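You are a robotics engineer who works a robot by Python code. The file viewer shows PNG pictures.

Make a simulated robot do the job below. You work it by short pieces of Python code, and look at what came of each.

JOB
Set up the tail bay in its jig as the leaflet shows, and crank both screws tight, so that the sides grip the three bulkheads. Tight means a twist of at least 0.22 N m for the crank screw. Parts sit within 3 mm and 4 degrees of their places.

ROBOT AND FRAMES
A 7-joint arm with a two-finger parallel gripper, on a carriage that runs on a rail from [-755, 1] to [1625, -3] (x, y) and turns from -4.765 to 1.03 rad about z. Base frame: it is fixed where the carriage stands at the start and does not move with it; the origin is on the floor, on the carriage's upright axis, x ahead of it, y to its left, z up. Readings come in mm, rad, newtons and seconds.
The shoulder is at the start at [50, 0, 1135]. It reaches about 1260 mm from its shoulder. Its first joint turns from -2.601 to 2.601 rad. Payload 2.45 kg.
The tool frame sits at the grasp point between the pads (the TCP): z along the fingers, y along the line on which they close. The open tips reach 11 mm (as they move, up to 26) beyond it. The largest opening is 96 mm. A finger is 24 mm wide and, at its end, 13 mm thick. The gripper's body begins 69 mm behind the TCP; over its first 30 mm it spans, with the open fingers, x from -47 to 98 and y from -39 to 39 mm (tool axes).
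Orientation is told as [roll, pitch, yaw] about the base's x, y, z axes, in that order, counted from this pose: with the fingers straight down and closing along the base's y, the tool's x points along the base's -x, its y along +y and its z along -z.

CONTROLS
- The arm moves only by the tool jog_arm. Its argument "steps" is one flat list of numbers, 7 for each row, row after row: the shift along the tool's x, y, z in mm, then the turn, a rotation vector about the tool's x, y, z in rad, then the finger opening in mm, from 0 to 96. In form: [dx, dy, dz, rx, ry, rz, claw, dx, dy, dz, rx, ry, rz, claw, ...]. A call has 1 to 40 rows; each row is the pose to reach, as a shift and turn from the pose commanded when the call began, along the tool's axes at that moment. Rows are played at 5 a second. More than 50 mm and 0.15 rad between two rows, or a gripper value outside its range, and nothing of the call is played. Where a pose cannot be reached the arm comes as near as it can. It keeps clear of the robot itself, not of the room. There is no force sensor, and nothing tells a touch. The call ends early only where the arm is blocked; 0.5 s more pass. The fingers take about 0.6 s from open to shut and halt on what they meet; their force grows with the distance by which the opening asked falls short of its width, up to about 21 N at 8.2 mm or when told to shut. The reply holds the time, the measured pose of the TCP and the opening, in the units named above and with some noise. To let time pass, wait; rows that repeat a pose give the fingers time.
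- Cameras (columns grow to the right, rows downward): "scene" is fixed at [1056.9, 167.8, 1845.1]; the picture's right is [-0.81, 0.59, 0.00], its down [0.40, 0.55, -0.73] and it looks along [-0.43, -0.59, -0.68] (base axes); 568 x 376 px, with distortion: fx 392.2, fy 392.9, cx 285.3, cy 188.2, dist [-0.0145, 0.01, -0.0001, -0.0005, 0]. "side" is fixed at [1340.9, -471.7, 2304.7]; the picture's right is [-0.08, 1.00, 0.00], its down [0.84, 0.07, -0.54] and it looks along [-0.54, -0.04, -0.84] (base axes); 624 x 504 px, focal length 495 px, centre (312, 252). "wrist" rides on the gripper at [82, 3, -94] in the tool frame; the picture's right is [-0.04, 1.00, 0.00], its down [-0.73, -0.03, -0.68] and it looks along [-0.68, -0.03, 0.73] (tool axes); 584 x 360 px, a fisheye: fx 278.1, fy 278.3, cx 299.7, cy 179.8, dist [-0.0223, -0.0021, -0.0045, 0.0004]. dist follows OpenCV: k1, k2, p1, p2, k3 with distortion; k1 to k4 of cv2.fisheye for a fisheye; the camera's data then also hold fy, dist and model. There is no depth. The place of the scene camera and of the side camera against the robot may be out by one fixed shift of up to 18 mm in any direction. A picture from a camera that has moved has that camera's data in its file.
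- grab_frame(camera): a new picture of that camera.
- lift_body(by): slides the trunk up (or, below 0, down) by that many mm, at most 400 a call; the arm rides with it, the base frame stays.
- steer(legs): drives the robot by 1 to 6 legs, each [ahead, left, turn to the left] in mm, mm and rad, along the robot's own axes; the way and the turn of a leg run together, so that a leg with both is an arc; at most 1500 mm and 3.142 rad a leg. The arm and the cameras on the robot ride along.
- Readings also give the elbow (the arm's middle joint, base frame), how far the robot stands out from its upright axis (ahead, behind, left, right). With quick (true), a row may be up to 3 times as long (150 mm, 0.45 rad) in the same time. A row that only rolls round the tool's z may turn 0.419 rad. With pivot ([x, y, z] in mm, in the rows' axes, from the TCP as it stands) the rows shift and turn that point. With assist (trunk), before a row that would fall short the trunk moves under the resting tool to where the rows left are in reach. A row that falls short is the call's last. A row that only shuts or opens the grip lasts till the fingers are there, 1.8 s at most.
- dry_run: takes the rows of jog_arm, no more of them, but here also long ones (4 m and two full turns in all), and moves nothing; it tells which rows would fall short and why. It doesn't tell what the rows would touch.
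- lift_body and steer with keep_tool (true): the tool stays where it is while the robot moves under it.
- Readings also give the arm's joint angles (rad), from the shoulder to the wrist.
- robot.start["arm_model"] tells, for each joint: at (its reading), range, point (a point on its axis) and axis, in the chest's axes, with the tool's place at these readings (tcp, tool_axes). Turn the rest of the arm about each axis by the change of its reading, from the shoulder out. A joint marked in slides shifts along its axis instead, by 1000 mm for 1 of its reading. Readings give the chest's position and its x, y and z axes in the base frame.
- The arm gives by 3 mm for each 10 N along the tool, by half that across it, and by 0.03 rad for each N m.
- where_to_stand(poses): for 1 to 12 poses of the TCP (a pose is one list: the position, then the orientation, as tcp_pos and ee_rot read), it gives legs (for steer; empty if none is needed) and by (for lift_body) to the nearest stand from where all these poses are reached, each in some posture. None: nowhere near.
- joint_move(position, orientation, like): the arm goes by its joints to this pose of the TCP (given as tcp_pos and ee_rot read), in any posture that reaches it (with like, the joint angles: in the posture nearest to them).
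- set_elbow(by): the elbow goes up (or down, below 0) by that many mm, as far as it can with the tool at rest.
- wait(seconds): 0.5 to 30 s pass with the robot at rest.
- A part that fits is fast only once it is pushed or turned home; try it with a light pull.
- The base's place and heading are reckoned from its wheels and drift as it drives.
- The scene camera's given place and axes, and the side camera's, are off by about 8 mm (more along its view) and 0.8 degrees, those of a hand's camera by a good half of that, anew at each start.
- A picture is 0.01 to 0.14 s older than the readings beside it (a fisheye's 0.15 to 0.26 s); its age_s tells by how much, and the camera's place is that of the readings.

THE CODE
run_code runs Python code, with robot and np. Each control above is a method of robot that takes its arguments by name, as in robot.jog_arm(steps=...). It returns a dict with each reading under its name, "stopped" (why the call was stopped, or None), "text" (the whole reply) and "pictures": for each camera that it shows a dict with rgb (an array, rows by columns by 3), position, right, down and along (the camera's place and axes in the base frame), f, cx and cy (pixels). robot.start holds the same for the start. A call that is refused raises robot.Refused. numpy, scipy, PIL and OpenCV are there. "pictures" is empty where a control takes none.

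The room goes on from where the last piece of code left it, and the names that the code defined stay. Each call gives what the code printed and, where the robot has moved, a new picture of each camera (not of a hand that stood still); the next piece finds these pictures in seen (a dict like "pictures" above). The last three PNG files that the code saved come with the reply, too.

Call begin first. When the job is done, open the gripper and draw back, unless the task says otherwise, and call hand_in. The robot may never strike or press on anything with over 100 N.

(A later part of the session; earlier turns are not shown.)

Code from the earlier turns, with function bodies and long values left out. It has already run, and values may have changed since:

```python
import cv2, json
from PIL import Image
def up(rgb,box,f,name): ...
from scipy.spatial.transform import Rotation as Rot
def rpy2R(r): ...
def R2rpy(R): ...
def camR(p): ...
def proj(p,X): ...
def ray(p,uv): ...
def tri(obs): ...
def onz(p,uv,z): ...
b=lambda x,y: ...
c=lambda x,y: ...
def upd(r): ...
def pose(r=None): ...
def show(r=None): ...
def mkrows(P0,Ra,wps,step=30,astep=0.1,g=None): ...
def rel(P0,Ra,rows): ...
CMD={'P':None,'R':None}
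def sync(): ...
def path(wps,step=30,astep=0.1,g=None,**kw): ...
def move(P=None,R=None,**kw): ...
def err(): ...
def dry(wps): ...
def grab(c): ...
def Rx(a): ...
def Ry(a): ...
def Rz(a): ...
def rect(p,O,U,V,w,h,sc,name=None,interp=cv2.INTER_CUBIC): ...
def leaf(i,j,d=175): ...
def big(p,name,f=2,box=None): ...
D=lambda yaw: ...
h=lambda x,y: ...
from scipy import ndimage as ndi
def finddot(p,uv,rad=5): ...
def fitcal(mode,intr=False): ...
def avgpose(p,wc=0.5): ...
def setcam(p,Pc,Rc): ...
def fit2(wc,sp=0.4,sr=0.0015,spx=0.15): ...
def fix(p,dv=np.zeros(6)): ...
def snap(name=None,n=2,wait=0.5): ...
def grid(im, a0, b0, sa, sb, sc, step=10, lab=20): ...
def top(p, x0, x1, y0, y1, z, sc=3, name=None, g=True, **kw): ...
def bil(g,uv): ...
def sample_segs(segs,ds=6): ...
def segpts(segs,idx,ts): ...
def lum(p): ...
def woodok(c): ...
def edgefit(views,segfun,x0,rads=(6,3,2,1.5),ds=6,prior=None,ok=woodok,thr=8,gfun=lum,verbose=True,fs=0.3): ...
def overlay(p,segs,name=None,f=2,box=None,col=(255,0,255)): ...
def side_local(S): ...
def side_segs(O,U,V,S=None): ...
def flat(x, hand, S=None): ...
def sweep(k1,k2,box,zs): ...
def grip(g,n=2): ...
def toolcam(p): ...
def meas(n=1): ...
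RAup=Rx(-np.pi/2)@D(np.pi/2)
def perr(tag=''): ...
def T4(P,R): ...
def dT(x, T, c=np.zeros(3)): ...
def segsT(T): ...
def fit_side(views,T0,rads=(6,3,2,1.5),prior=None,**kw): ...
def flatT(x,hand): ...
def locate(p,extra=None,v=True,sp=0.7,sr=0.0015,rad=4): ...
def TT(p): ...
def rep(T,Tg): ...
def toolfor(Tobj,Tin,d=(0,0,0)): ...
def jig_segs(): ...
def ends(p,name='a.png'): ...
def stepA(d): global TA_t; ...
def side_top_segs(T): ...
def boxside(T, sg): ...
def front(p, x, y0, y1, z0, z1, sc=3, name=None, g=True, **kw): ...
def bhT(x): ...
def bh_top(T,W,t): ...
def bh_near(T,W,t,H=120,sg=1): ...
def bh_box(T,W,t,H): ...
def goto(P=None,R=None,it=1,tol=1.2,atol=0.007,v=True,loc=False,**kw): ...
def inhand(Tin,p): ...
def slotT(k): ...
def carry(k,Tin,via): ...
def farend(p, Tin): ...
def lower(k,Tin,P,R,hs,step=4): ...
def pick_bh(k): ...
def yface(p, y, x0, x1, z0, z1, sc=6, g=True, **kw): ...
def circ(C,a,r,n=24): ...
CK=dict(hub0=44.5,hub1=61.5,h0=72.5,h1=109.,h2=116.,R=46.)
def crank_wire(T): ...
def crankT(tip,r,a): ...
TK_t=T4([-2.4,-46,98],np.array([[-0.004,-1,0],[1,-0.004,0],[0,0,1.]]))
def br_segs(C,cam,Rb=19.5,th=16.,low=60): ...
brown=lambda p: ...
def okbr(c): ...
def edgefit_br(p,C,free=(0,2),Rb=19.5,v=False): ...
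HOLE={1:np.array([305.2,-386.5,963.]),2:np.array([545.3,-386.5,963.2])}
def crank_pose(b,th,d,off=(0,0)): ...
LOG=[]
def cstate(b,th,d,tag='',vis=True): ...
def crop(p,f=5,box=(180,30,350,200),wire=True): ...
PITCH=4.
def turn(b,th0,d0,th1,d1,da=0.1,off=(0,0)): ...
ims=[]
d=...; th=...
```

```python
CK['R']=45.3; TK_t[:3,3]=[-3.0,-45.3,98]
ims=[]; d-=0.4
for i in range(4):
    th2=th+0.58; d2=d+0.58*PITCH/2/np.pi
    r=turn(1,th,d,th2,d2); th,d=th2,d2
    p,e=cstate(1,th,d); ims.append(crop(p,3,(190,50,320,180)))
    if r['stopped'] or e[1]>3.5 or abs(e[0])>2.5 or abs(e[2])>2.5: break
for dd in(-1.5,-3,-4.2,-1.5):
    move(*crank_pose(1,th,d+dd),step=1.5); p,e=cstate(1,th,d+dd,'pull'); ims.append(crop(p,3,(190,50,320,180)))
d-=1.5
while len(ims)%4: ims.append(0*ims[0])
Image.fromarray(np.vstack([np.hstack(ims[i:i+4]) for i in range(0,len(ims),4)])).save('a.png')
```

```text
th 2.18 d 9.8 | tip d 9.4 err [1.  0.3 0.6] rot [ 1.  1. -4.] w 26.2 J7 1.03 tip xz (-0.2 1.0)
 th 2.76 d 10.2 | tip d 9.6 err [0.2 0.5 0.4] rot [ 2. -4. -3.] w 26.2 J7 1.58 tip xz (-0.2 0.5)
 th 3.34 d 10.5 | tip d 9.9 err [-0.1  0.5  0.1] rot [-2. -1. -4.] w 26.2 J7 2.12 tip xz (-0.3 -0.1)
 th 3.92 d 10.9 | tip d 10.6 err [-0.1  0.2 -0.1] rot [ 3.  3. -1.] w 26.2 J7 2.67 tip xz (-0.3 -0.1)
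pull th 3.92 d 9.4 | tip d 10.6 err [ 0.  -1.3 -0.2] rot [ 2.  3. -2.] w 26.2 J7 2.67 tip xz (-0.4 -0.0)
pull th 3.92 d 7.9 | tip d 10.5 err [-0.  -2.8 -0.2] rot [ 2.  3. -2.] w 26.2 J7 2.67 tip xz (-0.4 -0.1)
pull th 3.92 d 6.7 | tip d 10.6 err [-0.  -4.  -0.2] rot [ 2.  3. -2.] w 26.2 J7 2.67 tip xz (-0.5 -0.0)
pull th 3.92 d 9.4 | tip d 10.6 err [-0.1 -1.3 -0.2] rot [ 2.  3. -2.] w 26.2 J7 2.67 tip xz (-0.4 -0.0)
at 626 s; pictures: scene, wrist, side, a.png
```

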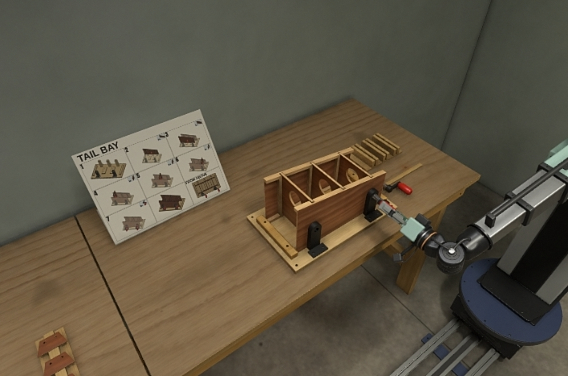

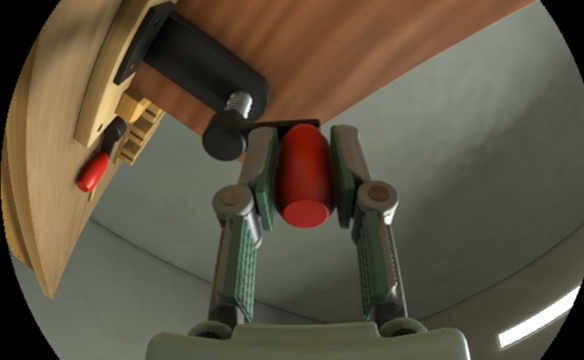

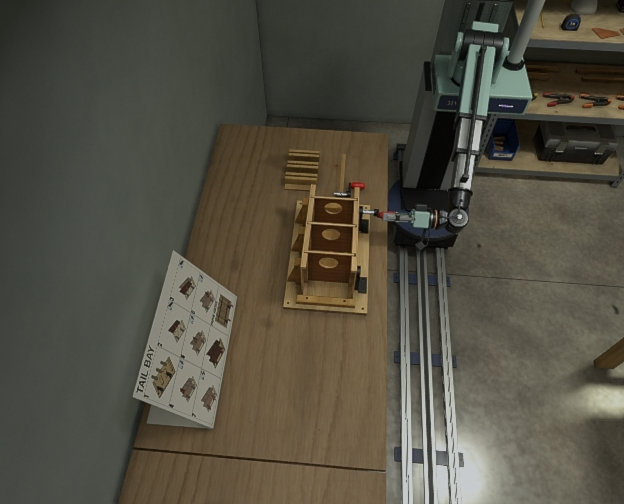

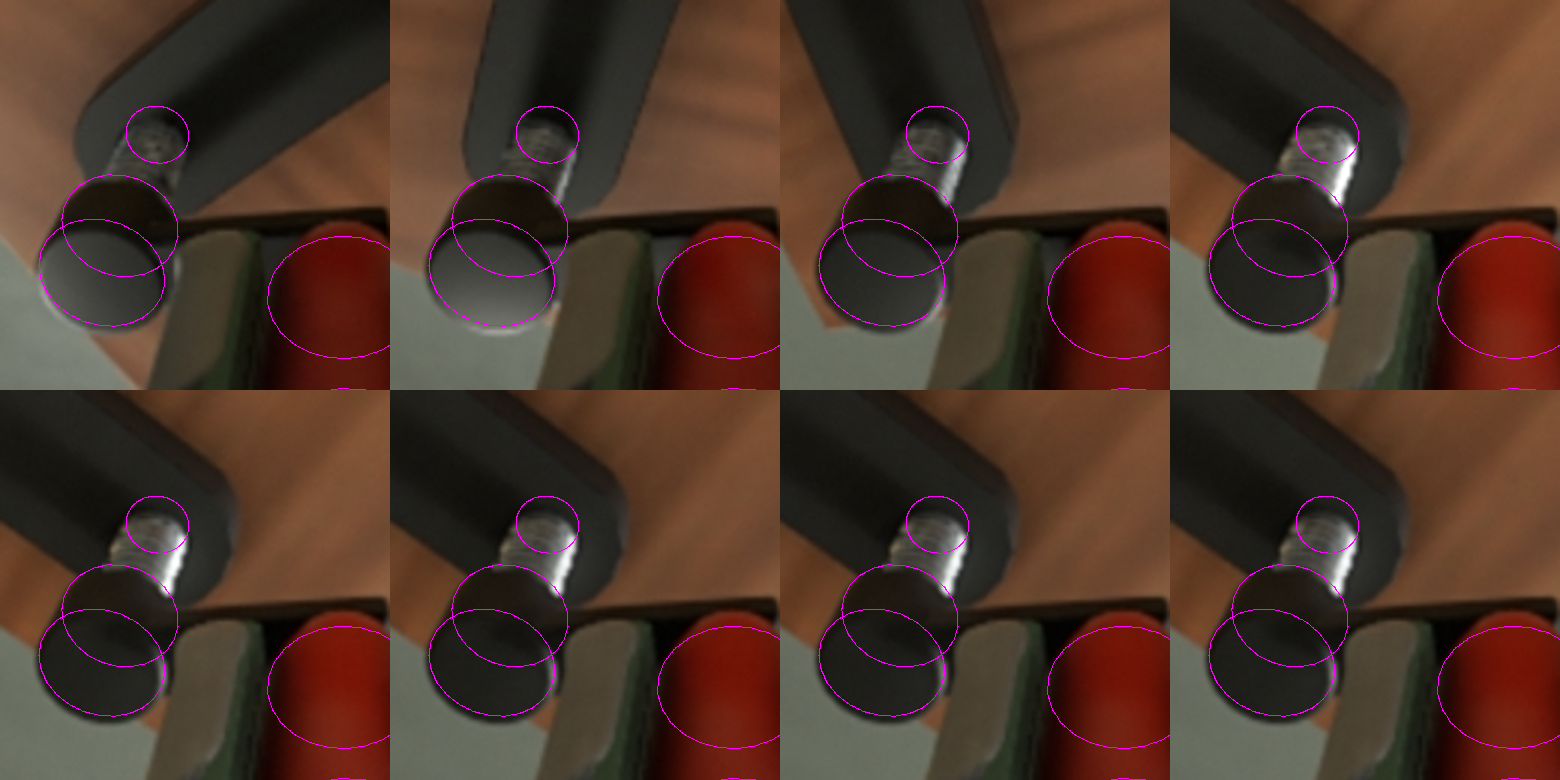

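```python
d=10.7
r=turn(1,th,d,4.15,d+0.15); th=4.15; d+=0.15; p0,e=cstate(1,th,d)
grip(24,2); grip(31,2); grip(42,2); robot.wait(seconds=1.5); p,e=cstate(1,th,d,'open')
Image.fromarray(np.hstack([crop(p0,4,(180,50,380,240)),crop(p,4,(180,50,380,240))])).save('a.png')
up(grab('scene')['rgb'],(340,160,440,240),8,'b.png')
```

```text
th 4.15 d 10.8 | tip d 10.2 err [-1.   0.5  0.3] rot [ 5. -1.  1.] w 26.2 J7 2.89 tip xz (0.2 -0.4)
open th 4.15 d 10.8 | tip d 10.5 err [-0.8  0.3  0.5] rot [-0.  4. -3.] w 41.9 J7 2.89 tip xz (-0.2 1.0)
at 632 s; pictures: scene, wrist, side, a.png, b.png
```

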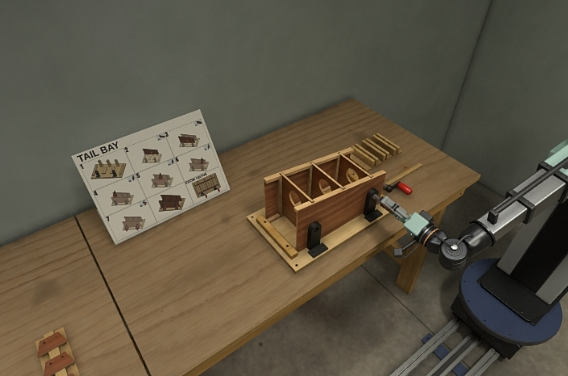

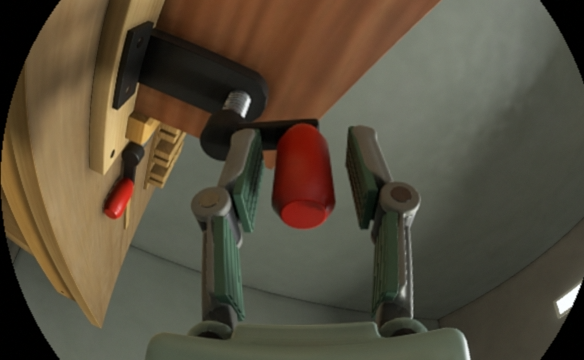

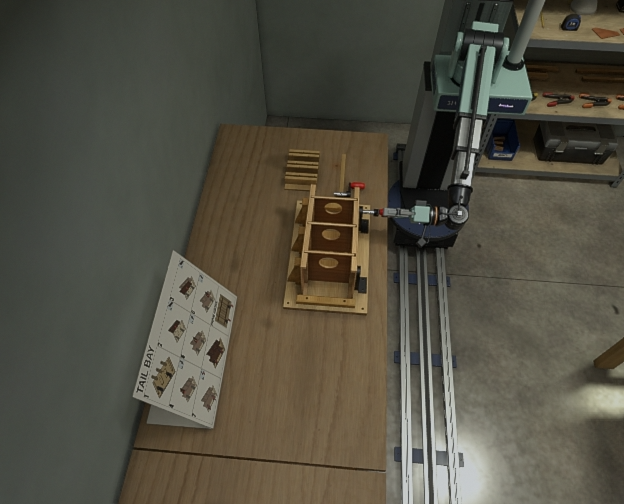

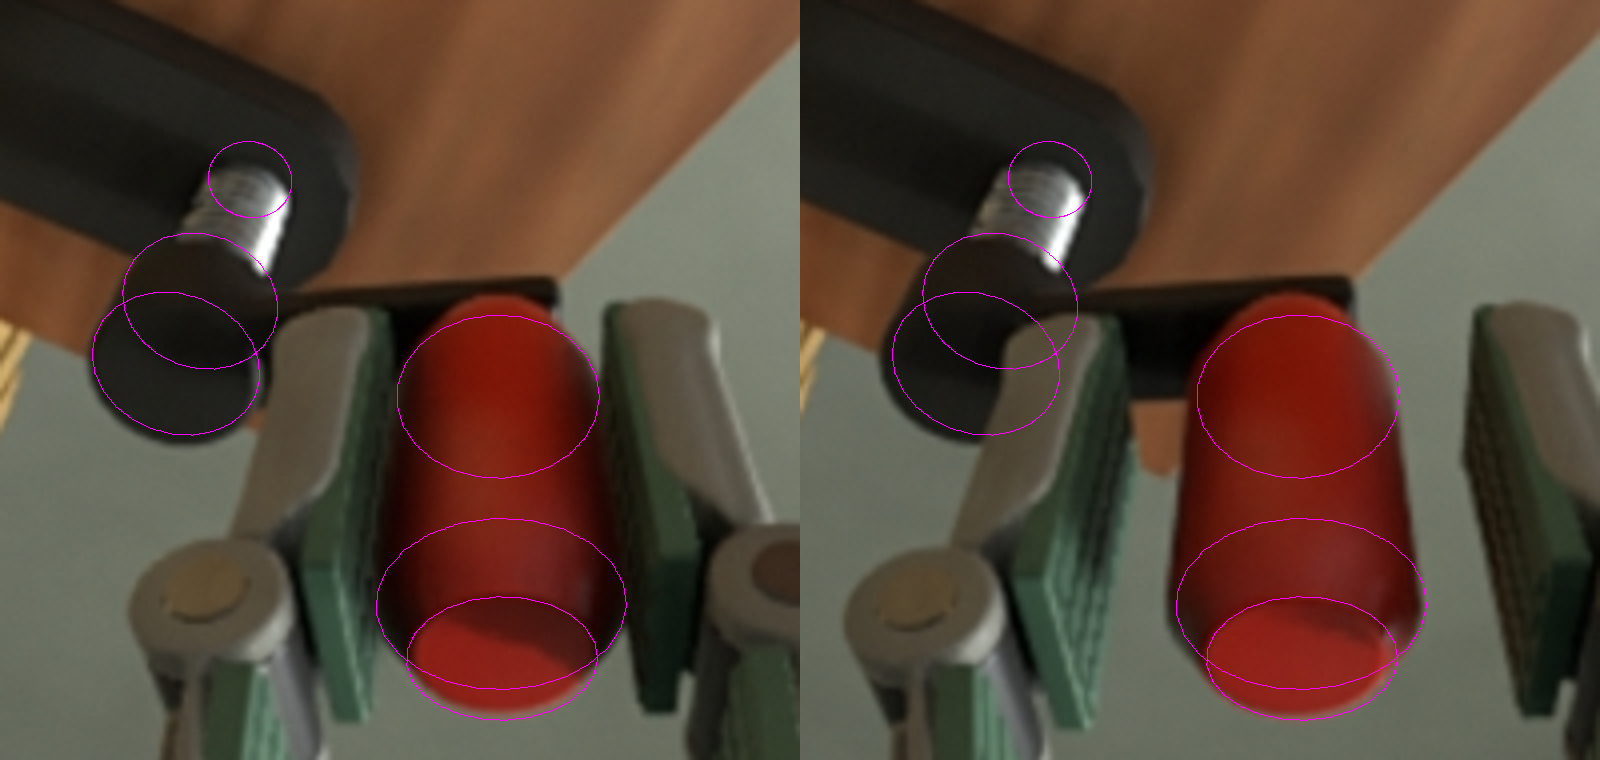

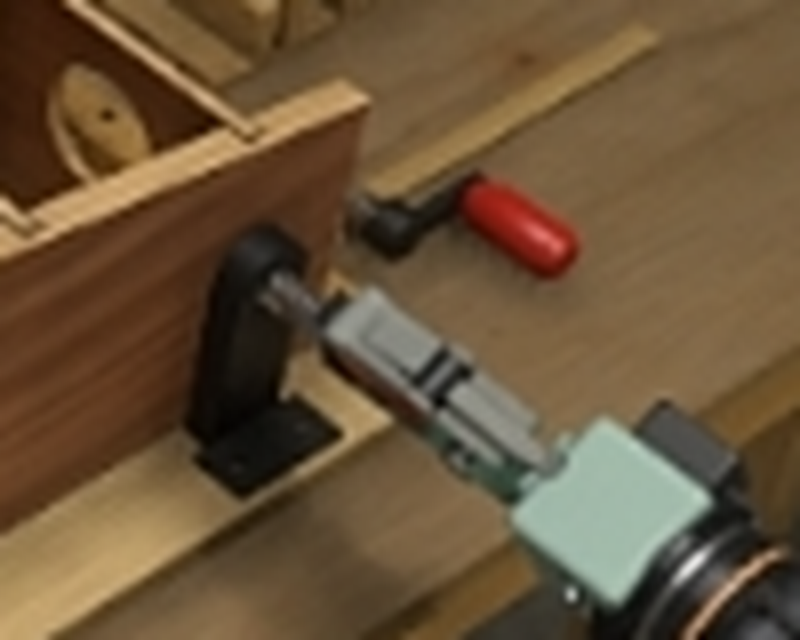

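```python
RC_=45.3
def hpose(b,th,d,ph,hx=0.):
    R=Ry(-ph)@RAup; H=HOLE[b]+RC_*(Ry(-th)@[-1,0,0])
    return H+[0,98-d,0]-R@[hx,0,0],R
def crankW(b,th,d): return crankT(HOLE[b]+[0,-d,0],Ry(-th)@[-1,0,0],[0,-1,0])
def th_of(b,H,near):
    v=H-HOLE[b]; t=np.arctan2(-v[2],-v[0]); return t+2*np.pi*np.round((near-t)/2/np.pi),np.hypot(v[0],v[2])
S={}
H=CMD['P']+CMD['R']@[-2.4,-0.6,0]; t_,r_=th_of(1,H,th); print(t_,r_)
S[1]=dict(th=t_,d=10.7,ph=4.15-0.004)
def rewind(b,ph1=-1.62):
    s_=S[b]; grip(24,2); grip(31,2); grip(44,2)
    move(*hpose(b,s_['th'],s_['d'],s_['ph']),step=3)
    n=int(np.ceil(abs(ph1-s_['ph'])/0.14))
    path([hpose(b,s_['th'],s_['d'],f) for f in np.linspace(s_['ph'],ph1,n+1)[1:]],astep=0.15); s_['ph']=ph1
    p=goto(*hpose(b,s_['th'],s_['d'],ph1),tol=1.0)
    return p
def hstate(b,tag=''):
    s_=S[b]; p=snap(n=1); e=p['Pt']-CMD['P']; a=Rot.from_matrix(p['Rt']@CMD['R'].T).as_rotvec()*1000
    rad=Ry(-s_['th'])@[-1,0,0]; tan=np.cross([0,-1,0],rad)
    print('%s th %.2f d %.1f ph %.2f | ahead(tan) %.1f out(rad) %.1f back(y) %.1f rot %s w %.1f J7 %.2f'%(tag,s_['th'],s_['d'],s_['ph'],e@tan,e@rad,e[1],a.round(0),p['w'],p['q'][6]))
    LOG.append((b,dict(s_),p)); return p,np.array([e@tan,e@rad,e[1]])
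def adv(b,dth,da=0.1,dd=0.):
    s_=S[b]; n=max(1,int(np.ceil(abs(dth)/da))); D_=dth*PITCH/2/np.pi+dd
    r=path([hpose(b,s_['th']+dth*i/n,s_['d']+D_*i/n,s_['ph']+dth*i/n) for i in range(1,n+1)],astep=0.15,step=20)
    s_['th']+=dth; s_['ph']+=dth; s_['d']+=D_; return r
def cview(p,b,f=4,box=(170,30,440,250)): return overlay(p,crank_wire(crankW(b,S[b]['th'],S[b]['d'])),None,f,box)
p=rewind(1); show()
Image.fromarray(cview(p,1)).save('a.png')
```

```text
4.132578008593036 44.704026664272575
goto [ 329.618 -299.2   1000.896] err [-0.737 -0.981  0.776] [-0.996 -2.219 -2.667] it 0
t 645.5 tcp [328.9, -300.3, 1001.3] rot [1.571, -0.046, 3.137] w 43.7 q [0.138, 1.257, 0.103, 0.103, -1.613, -1.447, -2.869] base [-344.6, -1.9, 0.006] chest z 1206.6 stop None
at 646 s; pictures: scene, wrist, side, a.png
```

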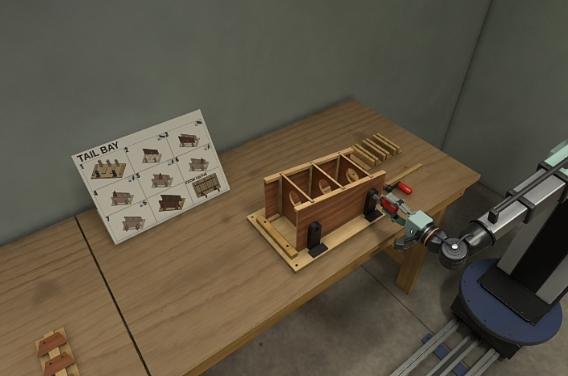

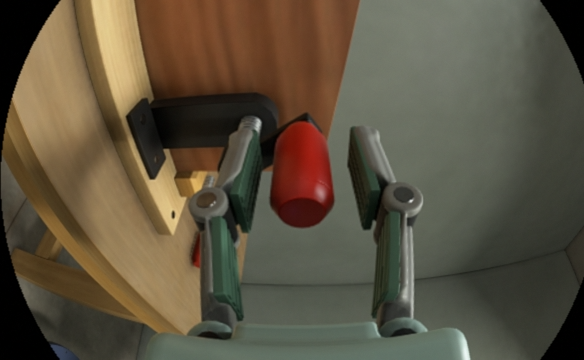

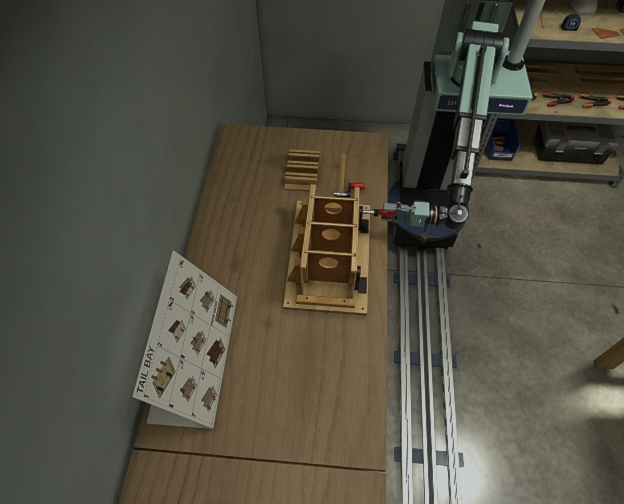

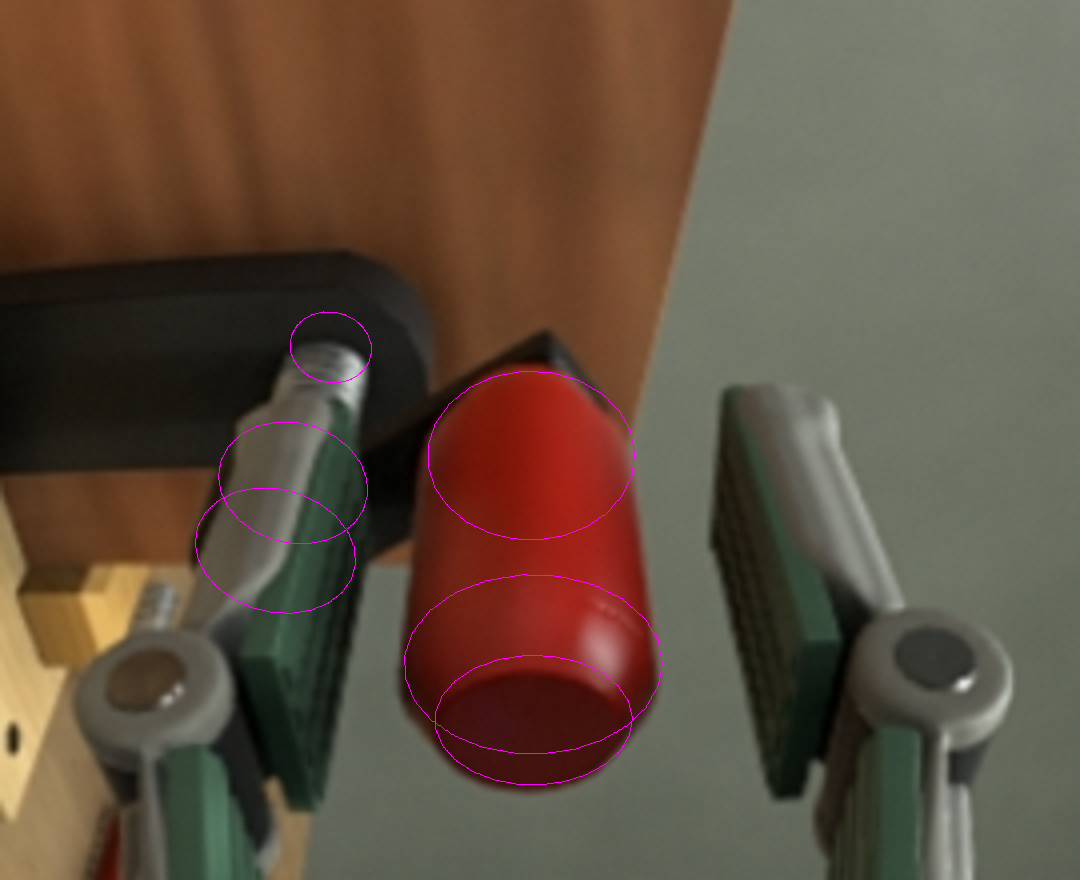

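```python
RC_=45.0; CK['R']=45.
def stroke(b,dmax=99,ph_end=4.15,part=0.58,lim=2.5):
    s_=S[b]; corr=0
    while s_['ph']<ph_end-0.02 and s_['d']<dmax-0.02:
        dth=min(part,ph_end-s_['ph'],(dmax-s_['d'])*2*np.pi/PITCH)
        r=adv(b,dth,dd=corr); p,e=hstate(b)
        corr=-0.35*e[2] if abs(e[2])>0.6 else 0
        if r['stopped'] or abs(e[0])>lim or abs(e[1])>lim+0.5 or abs(e[2])>3.5: print('HALT'); break
    return p
move(*hpose(1,S[1]['th'],S[1]['d'],S[1]['ph']))
grip(31,2); grip(0,4); hstate(1,'closed')
p=stroke(1)
Image.fromarray(cview(p,1)).save('a.png')
```

```text
closed th 4.13 d 10.7 ph -1.62 | ahead(tan) 0.3 out(rad) 0.5 back(y) -0.2 rot [ 6.  2. -4.] w 26.1 J7 -2.88
 th 4.71 d 11.1 ph -1.04 | ahead(tan) 0.9 out(rad) 0.5 back(y) -0.4 rot [-1. -1.  2.] w 26.1 J7 -2.29
 th 5.29 d 11.4 ph -0.46 | ahead(tan) -0.0 out(rad) 0.1 back(y) -0.1 rot [-0. -4.  4.] w 26.1 J7 -1.68
 th 5.87 d 11.8 ph 0.12 | ahead(tan) -0.4 out(rad) -0.6 back(y) 0.3 rot [-3. -1.  1.] w 26.1 J7 -1.07
 th 6.45 d 12.2 ph 0.70 | ahead(tan) 0.2 out(rad) 0.4 back(y) -0.7 rot [-2. -0.  3.] w 26.1 J7 -0.45
 th 7.03 d 12.8 ph 1.28 | ahead(tan) 0.3 out(rad) -0.5 back(y) -0.1 rot [ 1. -2. -4.] w 26.1 J7 0.16
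 th 7.61 d 13.2 ph 1.86 | ahead(tan) -0.0 out(rad) -0.5 back(y) -0.1 rot [ 0. -0. -0.] w 26.1 J7 0.74
 th 8.19 d 13.5 ph 2.44 | ahead(tan) 0.8 out(rad) 1.2 back(y) 0.6 rot [ 2. -1. -3.] w 26.1 J7 1.30
 th 8.77 d 13.9 ph 3.02 | ahead(tan) 1.5 out(rad) 0.9 back(y) 0.1 rot [ 4. -3. -3.] w 26.1 J7 1.85
 th 9.35 d 14.3 ph 3.60 | ahead(tan) 1.2 out(rad) -0.2 back(y) -0.3 rot [ 2. -3. -3.] w 26.1 J7 2.40
 th 9.90 d 14.6 ph 4.15 | ahead(tan) -0.2 out(rad) 0.7 back(y) 0.1 rot [ 4. -3. -3.] w 26.1 J7 2.92
at 671 s; pictures: scene, wrist, side, a.png
```

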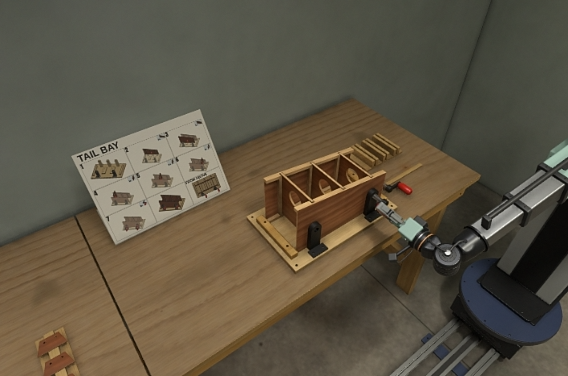

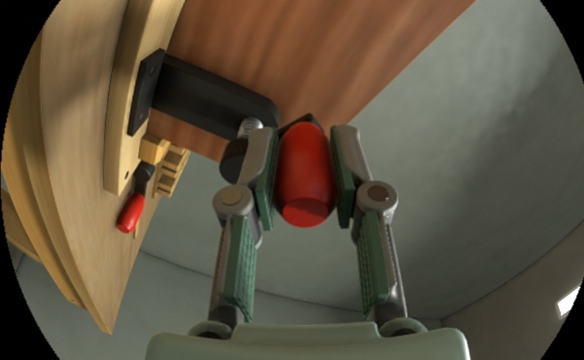

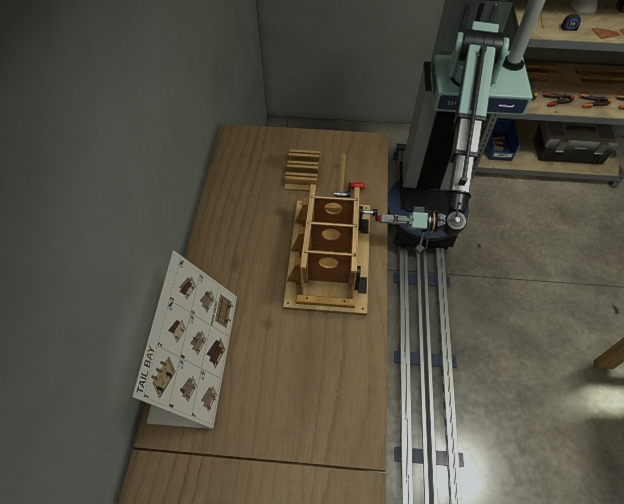

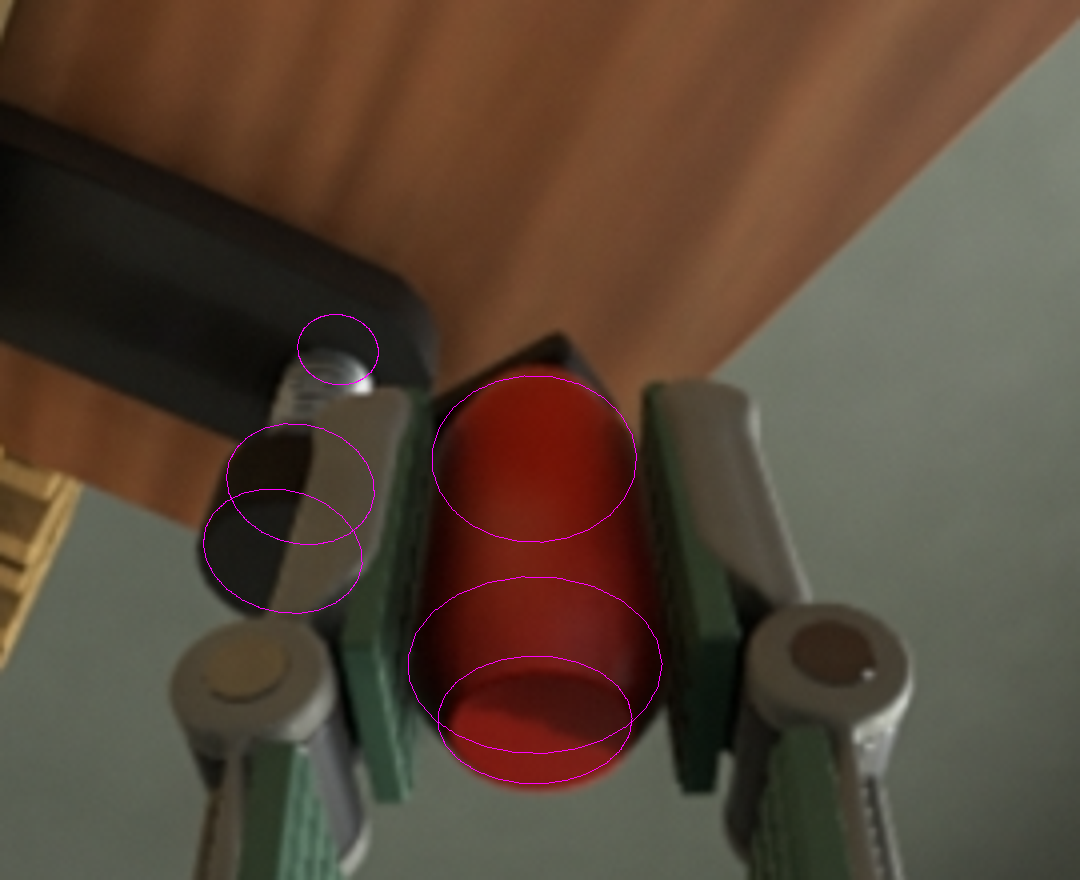

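```python
def regrip(b,ph1=-1.62):
    p=rewind(b,ph1); im=cview(p,b,3)
    grip(31,2); grip(0,4); p,e=hstate(b,'closed'); return im,p
im1,p=regrip(1)
if 24<p['w']<28: p=stroke(1)
ims=[im1,cview(p,1,3)]
if S[1]['ph']>4.1:
    im2,p=regrip(1); ims.append(im2)
    if 24<p['w']<28: p=stroke(1,dmax=22.3); ims.append(cview(p,1,3))
while len(ims)<4: ims.append(0*im1)
Image.fromarray(np.vstack([np.hstack(ims[:2]),np.hstack(ims[2:])])).save('a.png')
up(grab('scene')['rgb'],(250,130,430,280),6,'b.png')
```

```text
goto [ 344.76  -303.112  983.692] err [ 0.049 -0.116  0.461] [-0.475 -5.507 -4.559] it 1
closed th 9.90 d 14.6 ph -1.62 | ahead(tan) 0.4 out(rad) -0.6 back(y) -0.5 rot [ 4.  3. -4.] w 0.1 J7 -2.86
at 688 s; pictures: scene, wrist, side, a.png, b.png
```

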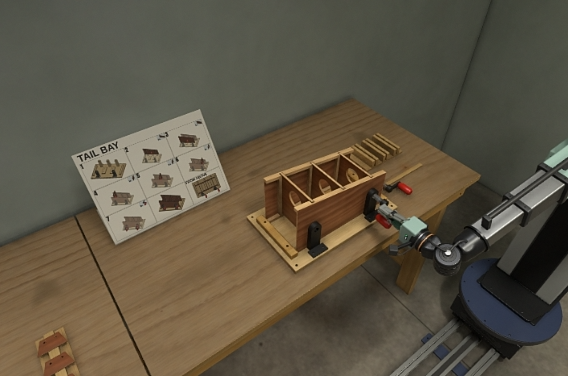

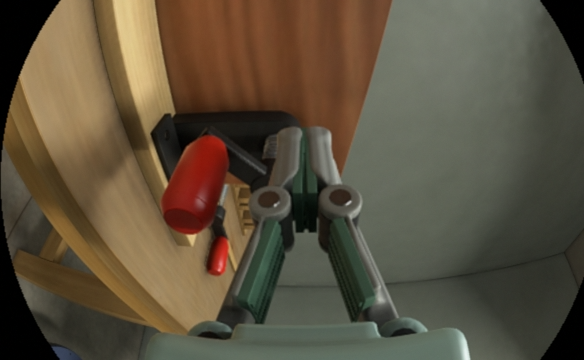

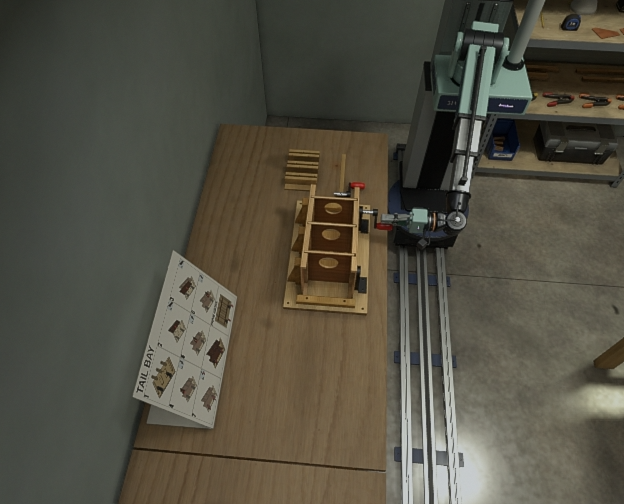

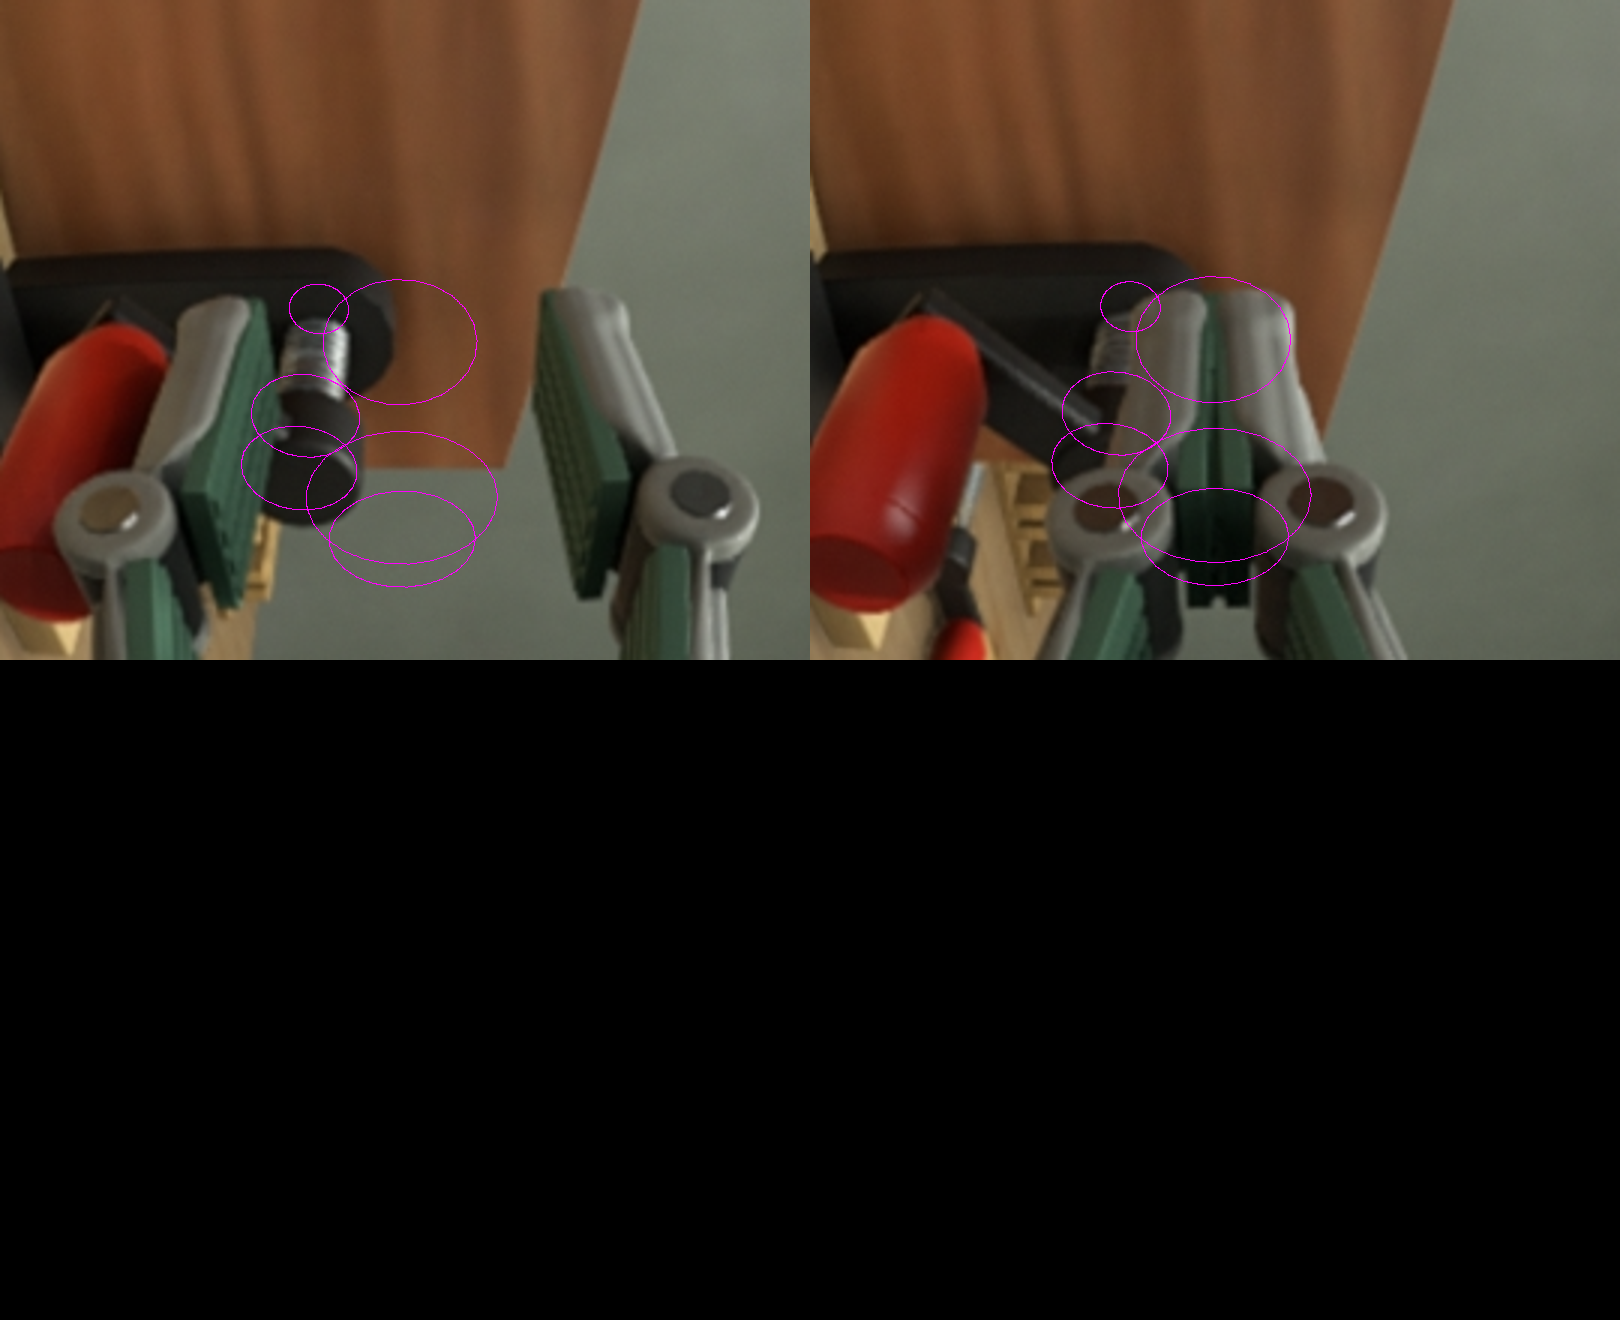

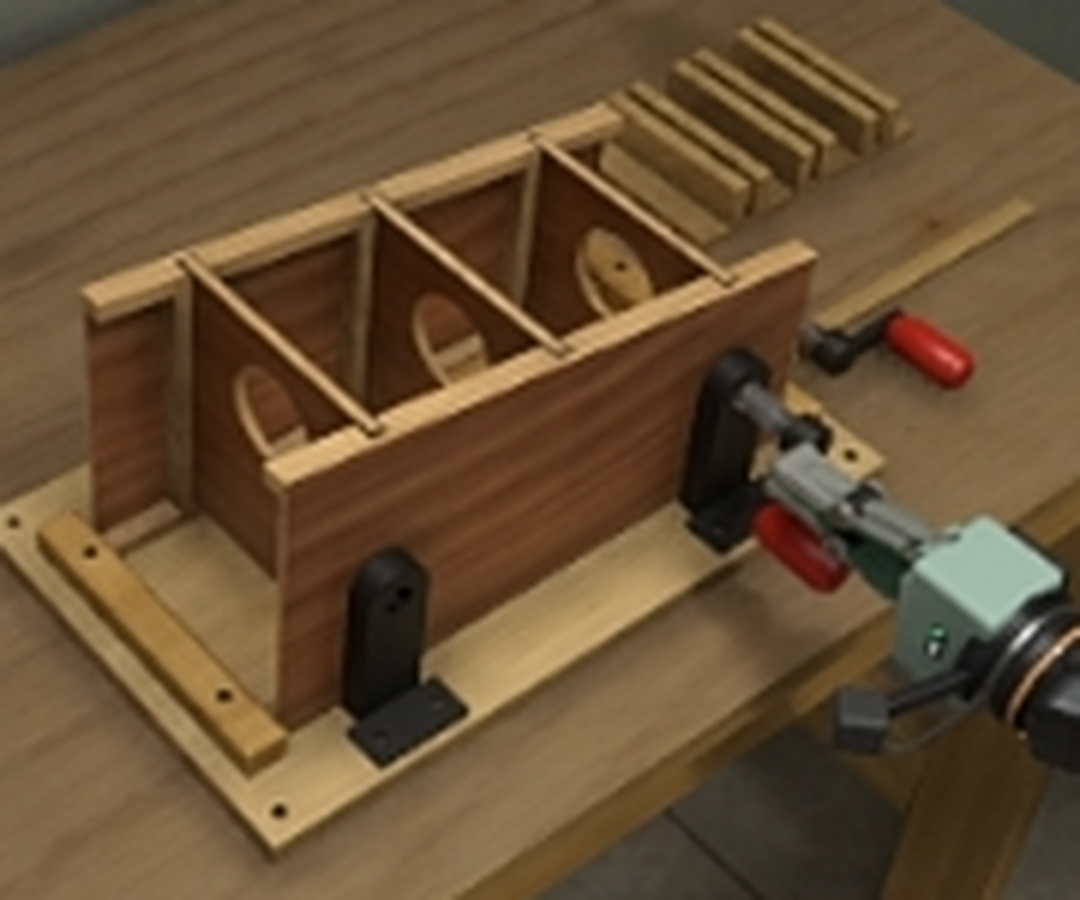

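```python
move(CMD['P']+[0,0,8],step=4); move(CMD['P']+[0,65,0],step=10); grip(70)
move([305,-225,950],RAup,astep=0.14); pa=snap('g0')
move([365,-230,940],RAup); pb=snap('g1')
def redmask(p):
    c=p['rgb'].astype(float); v=(c[...,0]-2.6*np.maximum(c[...,1],c[...,2]*.8)+0)/(c[...,0]+15)
    m=(c[...,0]>2.6*c[...,1])&(c[...,0]>35)
    return ndi.binary_fill_holes(ndi.binary_closing(m,iterations=2))
HPROF=[(62.5,9.),(72.5,13),(109,12.6),(115.5,9.3)]
def handle_pts(T):
    O,r,t,a=T[:3,3],T[:3,0],T[:3,1],T[:3,2]; H=O+RC_*r; an=np.linspace(0,2*np.pi,32,endpoint=False)
    return np.vstack([H-a*s_+rr*(np.outer(np.cos(an),r)+np.outer(np.sin(an),t)) for s_,rr in HPROF])
def hsil(p,T,ss=4):
    uv=proj(p,handle_pts(T)); hull=cv2.convexHull(((uv+.5)*ss-.5).round().astype(np.int32))
    H_,W_=p['rgb'].shape[:2]; m=np.zeros((H_*ss,W_*ss),np.uint8); cv2.fillConvexPoly(m,hull,255)
    return cv2.resize(m,(W_,H_),interpolation=cv2.INTER_AREA)/255.
from scipy.optimize import minimize
def findcrank(views,b,th0,d0,span=np.pi,fitd=True):
    ms=[redmask(p) for p in views]
    def cost(x,ss=4):
        c=0
        for p,m in zip(views,ms):
            s_=hsil(p,crankW(b,x[0],x[1]),ss); c+=1-2*(s_*m).sum()/(s_.sum()+(m&ndi.binary_dilation(s_>0,iterations=8)).sum()+1e-6)
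        return c/len(views)
    ts=th0+np.arange(-span,span+.01,0.1); t=ts[np.argmin([cost([t,d0],1) for t in ts])]
    if fitd: o=minimize(cost,[t,d0],method='Nelder-Mead',options=dict(initial_simplex=[[t,d0],[t+.05,d0],[t,d0+2]],xatol=.003,fatol=1e-4,maxfev=70)); x=o.x
    else: o=minimize(lambda y:cost([y[0],d0]),[t],method='Nelder-Mead',options=dict(initial_simplex=[[t],[t+.05]],xatol=.003,fatol=1e-4,maxfev=30)); x=[o.x[0],d0]
    print('crank',b,'th %.3f d %.1f misfit %.3f'%(x[0],x[1],o.fun)); return x[0],x[1],o.fun
t_,d_,f_=findcrank([pa,pb],1,8.5,13.5)
Image.fromarray(np.hstack([overlay(p,crank_wire(crankW(1,t_,d_)),None,3,(160,0,440,260)) for p in(pa,pb)])).save('a.png')
```

```text
crank 1 th 8.648 d 12.9 misfit 0.049
at 697 s; pictures: scene, wrist, side, a.png
```

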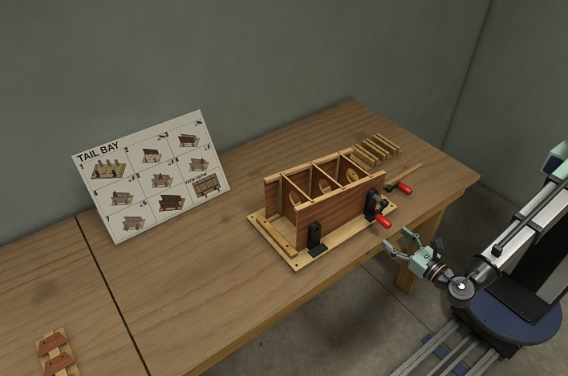

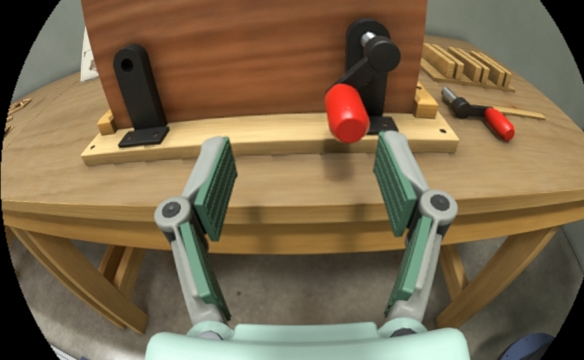

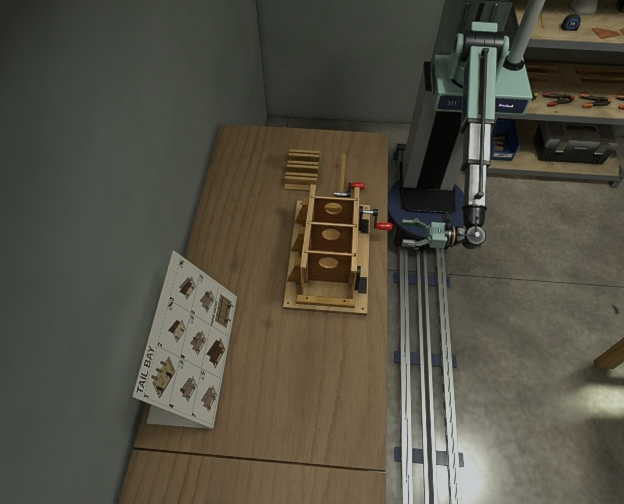

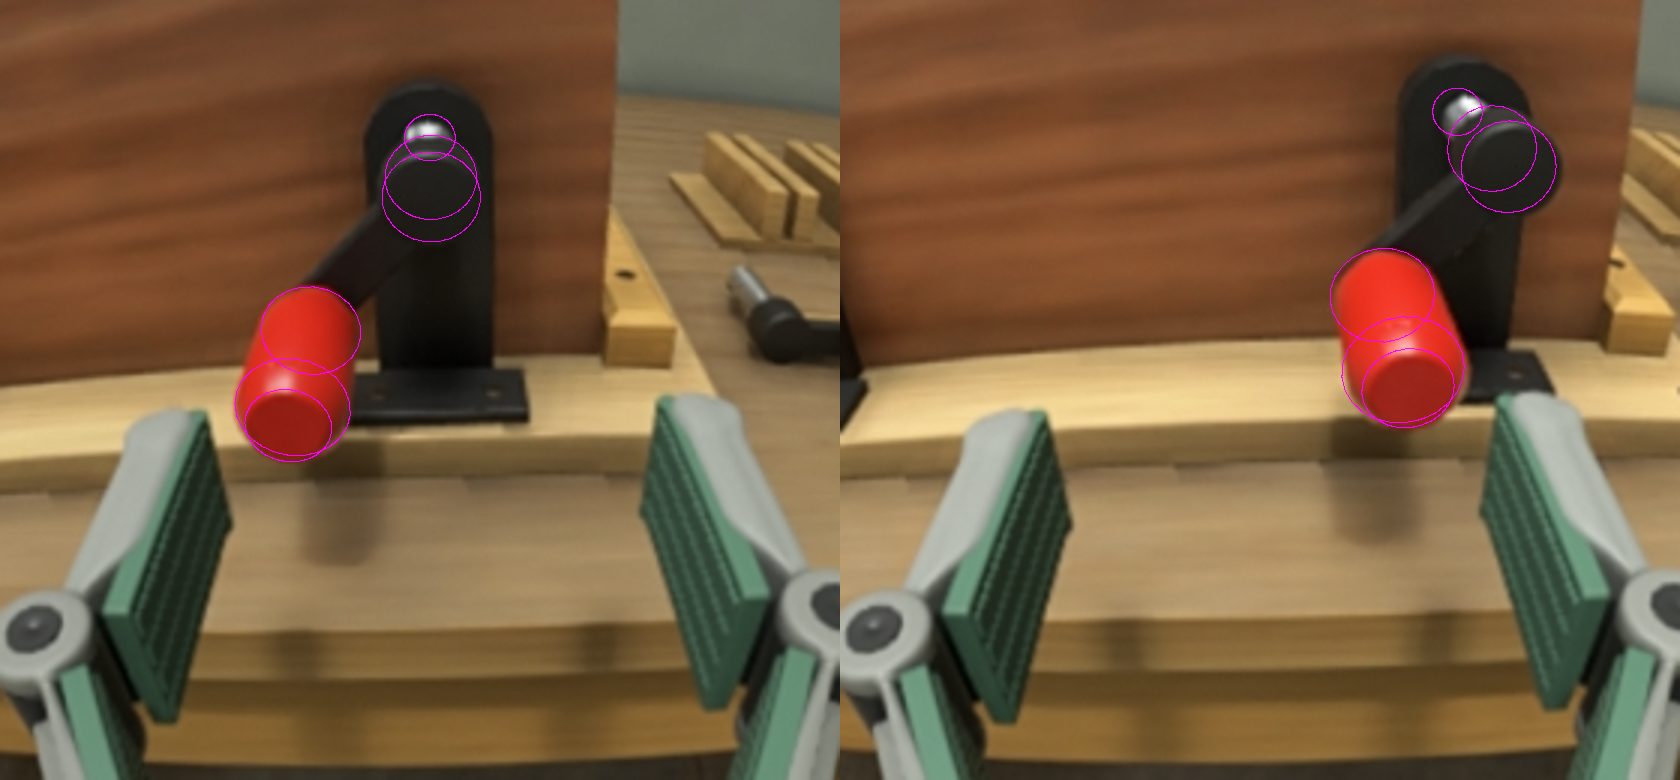

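```python
def roll_to(P,ph0,ph1):
    n=max(1,int(np.ceil(abs(ph1-ph0)/0.14))); P0=CMD['P'].copy()
    path([(P0+(np.array(P)-P0)*i/n,Ry(-(ph0+(ph1-ph0)*i/n))@RAup) for i in range(1,n+1)],astep=0.15)
def takehold(b,ph0,ph1=-1.62):
    s_=S[b]; s_['ph']=ph1; P,R=hpose(b,s_['th'],s_['d'],ph1)
    roll_to(P+[0,58,0],ph0,ph1); grip(46)
    p=goto(P+[0,52,0],R,tol=1.0)
    t,_,f=findcrank([p],b,s_['th'],s_['d'],span=0.5,fitd=False)
    if f>0.25: print('GRIP NOT FOUND'); return p,False
    s_['th']=t; P,R=hpose(b,t,s_['d'],ph1); move(P+[0,50,0],R); p=goto(P,R,step=10,tol=1.0)
    return closeon(b,p)
def closeon(b,p):
    s_=S[b]; t,_,f=findcrank([p],b,s_['th'],s_['d'],span=0.3,fitd=False)
    if f>0.2 or abs(t-s_['th'])>0.12: print('GRIP MOVED'); return p,False
    grip(31,2); grip(0,4); p,e=hstate(b,'closed'); return p,24<p['w']<28
S[1].update(th=t_,d=13.0)
p,ok=takehold(1,0)
ims=[cview(p,1,3)]
if ok:
    p=stroke(1); ims.append(cview(p,1,3))
    if S[1]['ph']>4.1:
        p=rewind(1); p,ok=closeon(1,p); ims.append(cview(p,1,3))
        if ok: p=stroke(1); ims.append(cview(p,1,3))
while len(ims)<4: ims.append(0*ims[0])
Image.fromarray(np.vstack([np.hstack(ims[:2]),np.hstack(ims[2:])])).save('a.png')
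up(grab('scene')['rgb'],(250,130,430,280),6,'b.png')
```

```text
goto [ 336.901 -249.5    931.464] err [1.035 0.076 0.608] [1.597 1.745 2.947] it 1
crank 1 th 8.680 d 13.0 misfit 0.043
goto [ 337.871 -301.5    932.483] err [-0.449  0.173  0.33 ] [0.972 2.549 3.322] it 1
crank 1 th 8.645 d 13.0 misfit 0.048
closed th 8.68 d 13.0 ph -1.62 | ahead(tan) -0.5 out(rad) 0.6 back(y) 0.2 rot [ 4. -1.  2.] w 25.7 J7 -2.78
 th 9.26 d 13.4 ph -1.04 | ahead(tan) 0.1 out(rad) 0.7 back(y) -0.5 rot [ 3. -1.  3.] w 25.7 J7 -2.24
 th 9.84 d 13.7 ph -0.46 | ahead(tan) 0.6 out(rad) 1.2 back(y) -0.2 rot [ 2. -4.  5.] w 25.7 J7 -1.69
 th 10.42 d 14.1 ph 0.12 | ahead(tan) -0.2 out(rad) 0.9 back(y) -0.7 rot [ 0. -2.  6.] w 25.7 J7 -1.13
 th 11.00 d 14.7 ph 0.70 | ahead(tan) -0.2 out(rad) 0.8 back(y) 0.7 rot [-4.  1. -1.] w 25.7 J7 -0.55
 th 11.58 d 14.9 ph 1.28 | ahead(tan) 0.1 out(rad) -0.1 back(y) -0.5 rot [-3. -2.  1.] w 25.7 J7 0.06
 th 12.16 d 15.2 ph 1.86 | ahead(tan) -1.3 out(rad) 0.7 back(y) -0.2 rot [-2.  3.  1.] w 25.7 J7 0.67
 th 12.74 d 15.6 ph 2.44 | ahead(tan) -0.7 out(rad) -0.3 back(y) -0.0 rot [-1.  3. -1.] w 25.7 J7 1.29
 th 13.32 d 16.0 ph 3.02 | ahead(tan) -1.0 out(rad) 0.8 back(y) -0.7 rot [ 3. -0. -5.] w 25.7 J7 1.90
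 th 13.90 d 16.6 ph 3.60 | ahead(tan) -0.4 out(rad) 0.2 back(y) 0.6 rot [ 5. -4. -4.] w 25.7 J7 2.48
 th 14.45 d 16.7 ph 4.15 | ahead(tan) -0.8 out(rad) 1.1 back(y) -0.7 rot [ 7. -6. -3.] w 25.7 J7 3.02
goto [ 318.628 -305.209  920.177] err [ 0.055 -0.213 -0.003] [ 4.13   2.439 -1.942] it 0
crank 1 th 14.450 d 16.7 misfit 0.030
closed th 14.45 d 16.7 ph -1.62 | ahead(tan) 0.1 out(rad) -0.2 back(y) -0.0 rot [ 4.  2. -2.] w 26.1 J7 -2.76
 th 15.03 d 17.1 ph -1.04 | ahead(tan) -0.8 out(rad) 0.6 back(y) -1.1 rot [-0.  3. -1.] w 26.1 J7 -2.21
 th 15.61 d 17.8 ph -0.46 | ahead(tan) -0.5 out(rad) 0.2 back(y) 0.1 rot [ 1.  7. -1.] w 26.1 J7 -1.67
 th 16.19 d 18.2 ph 0.12 | ahead(tan) -0.0 out(rad) 0.0 back(y) -0.0 rot [0. 1. 0.] w 26.1 J7 -1.12
 th 16.77 d 18.6 ph 0.70 | ahead(tan) 0.2 out(rad) 0.0 back(y) -0.2 rot [ 0. -2.  4.] w 26.1 J7 -0.55
 th 17.35 d 19.0 ph 1.28 | ahead(tan) -1.3 out(rad) -0.2 back(y) 0.3 rot [-1.  2.  3.] w 26.1 J7 0.03
 th 17.93 d 19.3 ph 1.86 | ahead(tan) 0.3 out(rad) 0.2 back(y) -0.6 rot [ 1. -1.  1.] w 26.1 J7 0.64
 th 18.51 d 19.7 ph 2.44 | ahead(tan) 0.4 out(rad) -0.2 back(y) 0.4 rot [-4.  1.  2.] w 26.1 J7 1.26
 th 19.09 d 20.1 ph 3.02 | ahead(tan) -0.6 out(rad) -0.8 back(y) 0.5 rot [5. 4. 0.] w 26.1 J7 1.87
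 th 19.67 d 20.4 ph 3.60 | ahead(tan) -0.8 out(rad) -0.3 back(y) 0.5 rot [ 1.  2. -2.] w 26.1 J7 2.48
 th 20.22 d 20.8 ph 4.15 | ahead(tan) -0.7 out(rad) 0.3 back(y) -0.4 rot [ 6.  7. -5.] w 26.1 J7 3.02
at 771 s; pictures: scene, wrist, side, a.png, b.png
```

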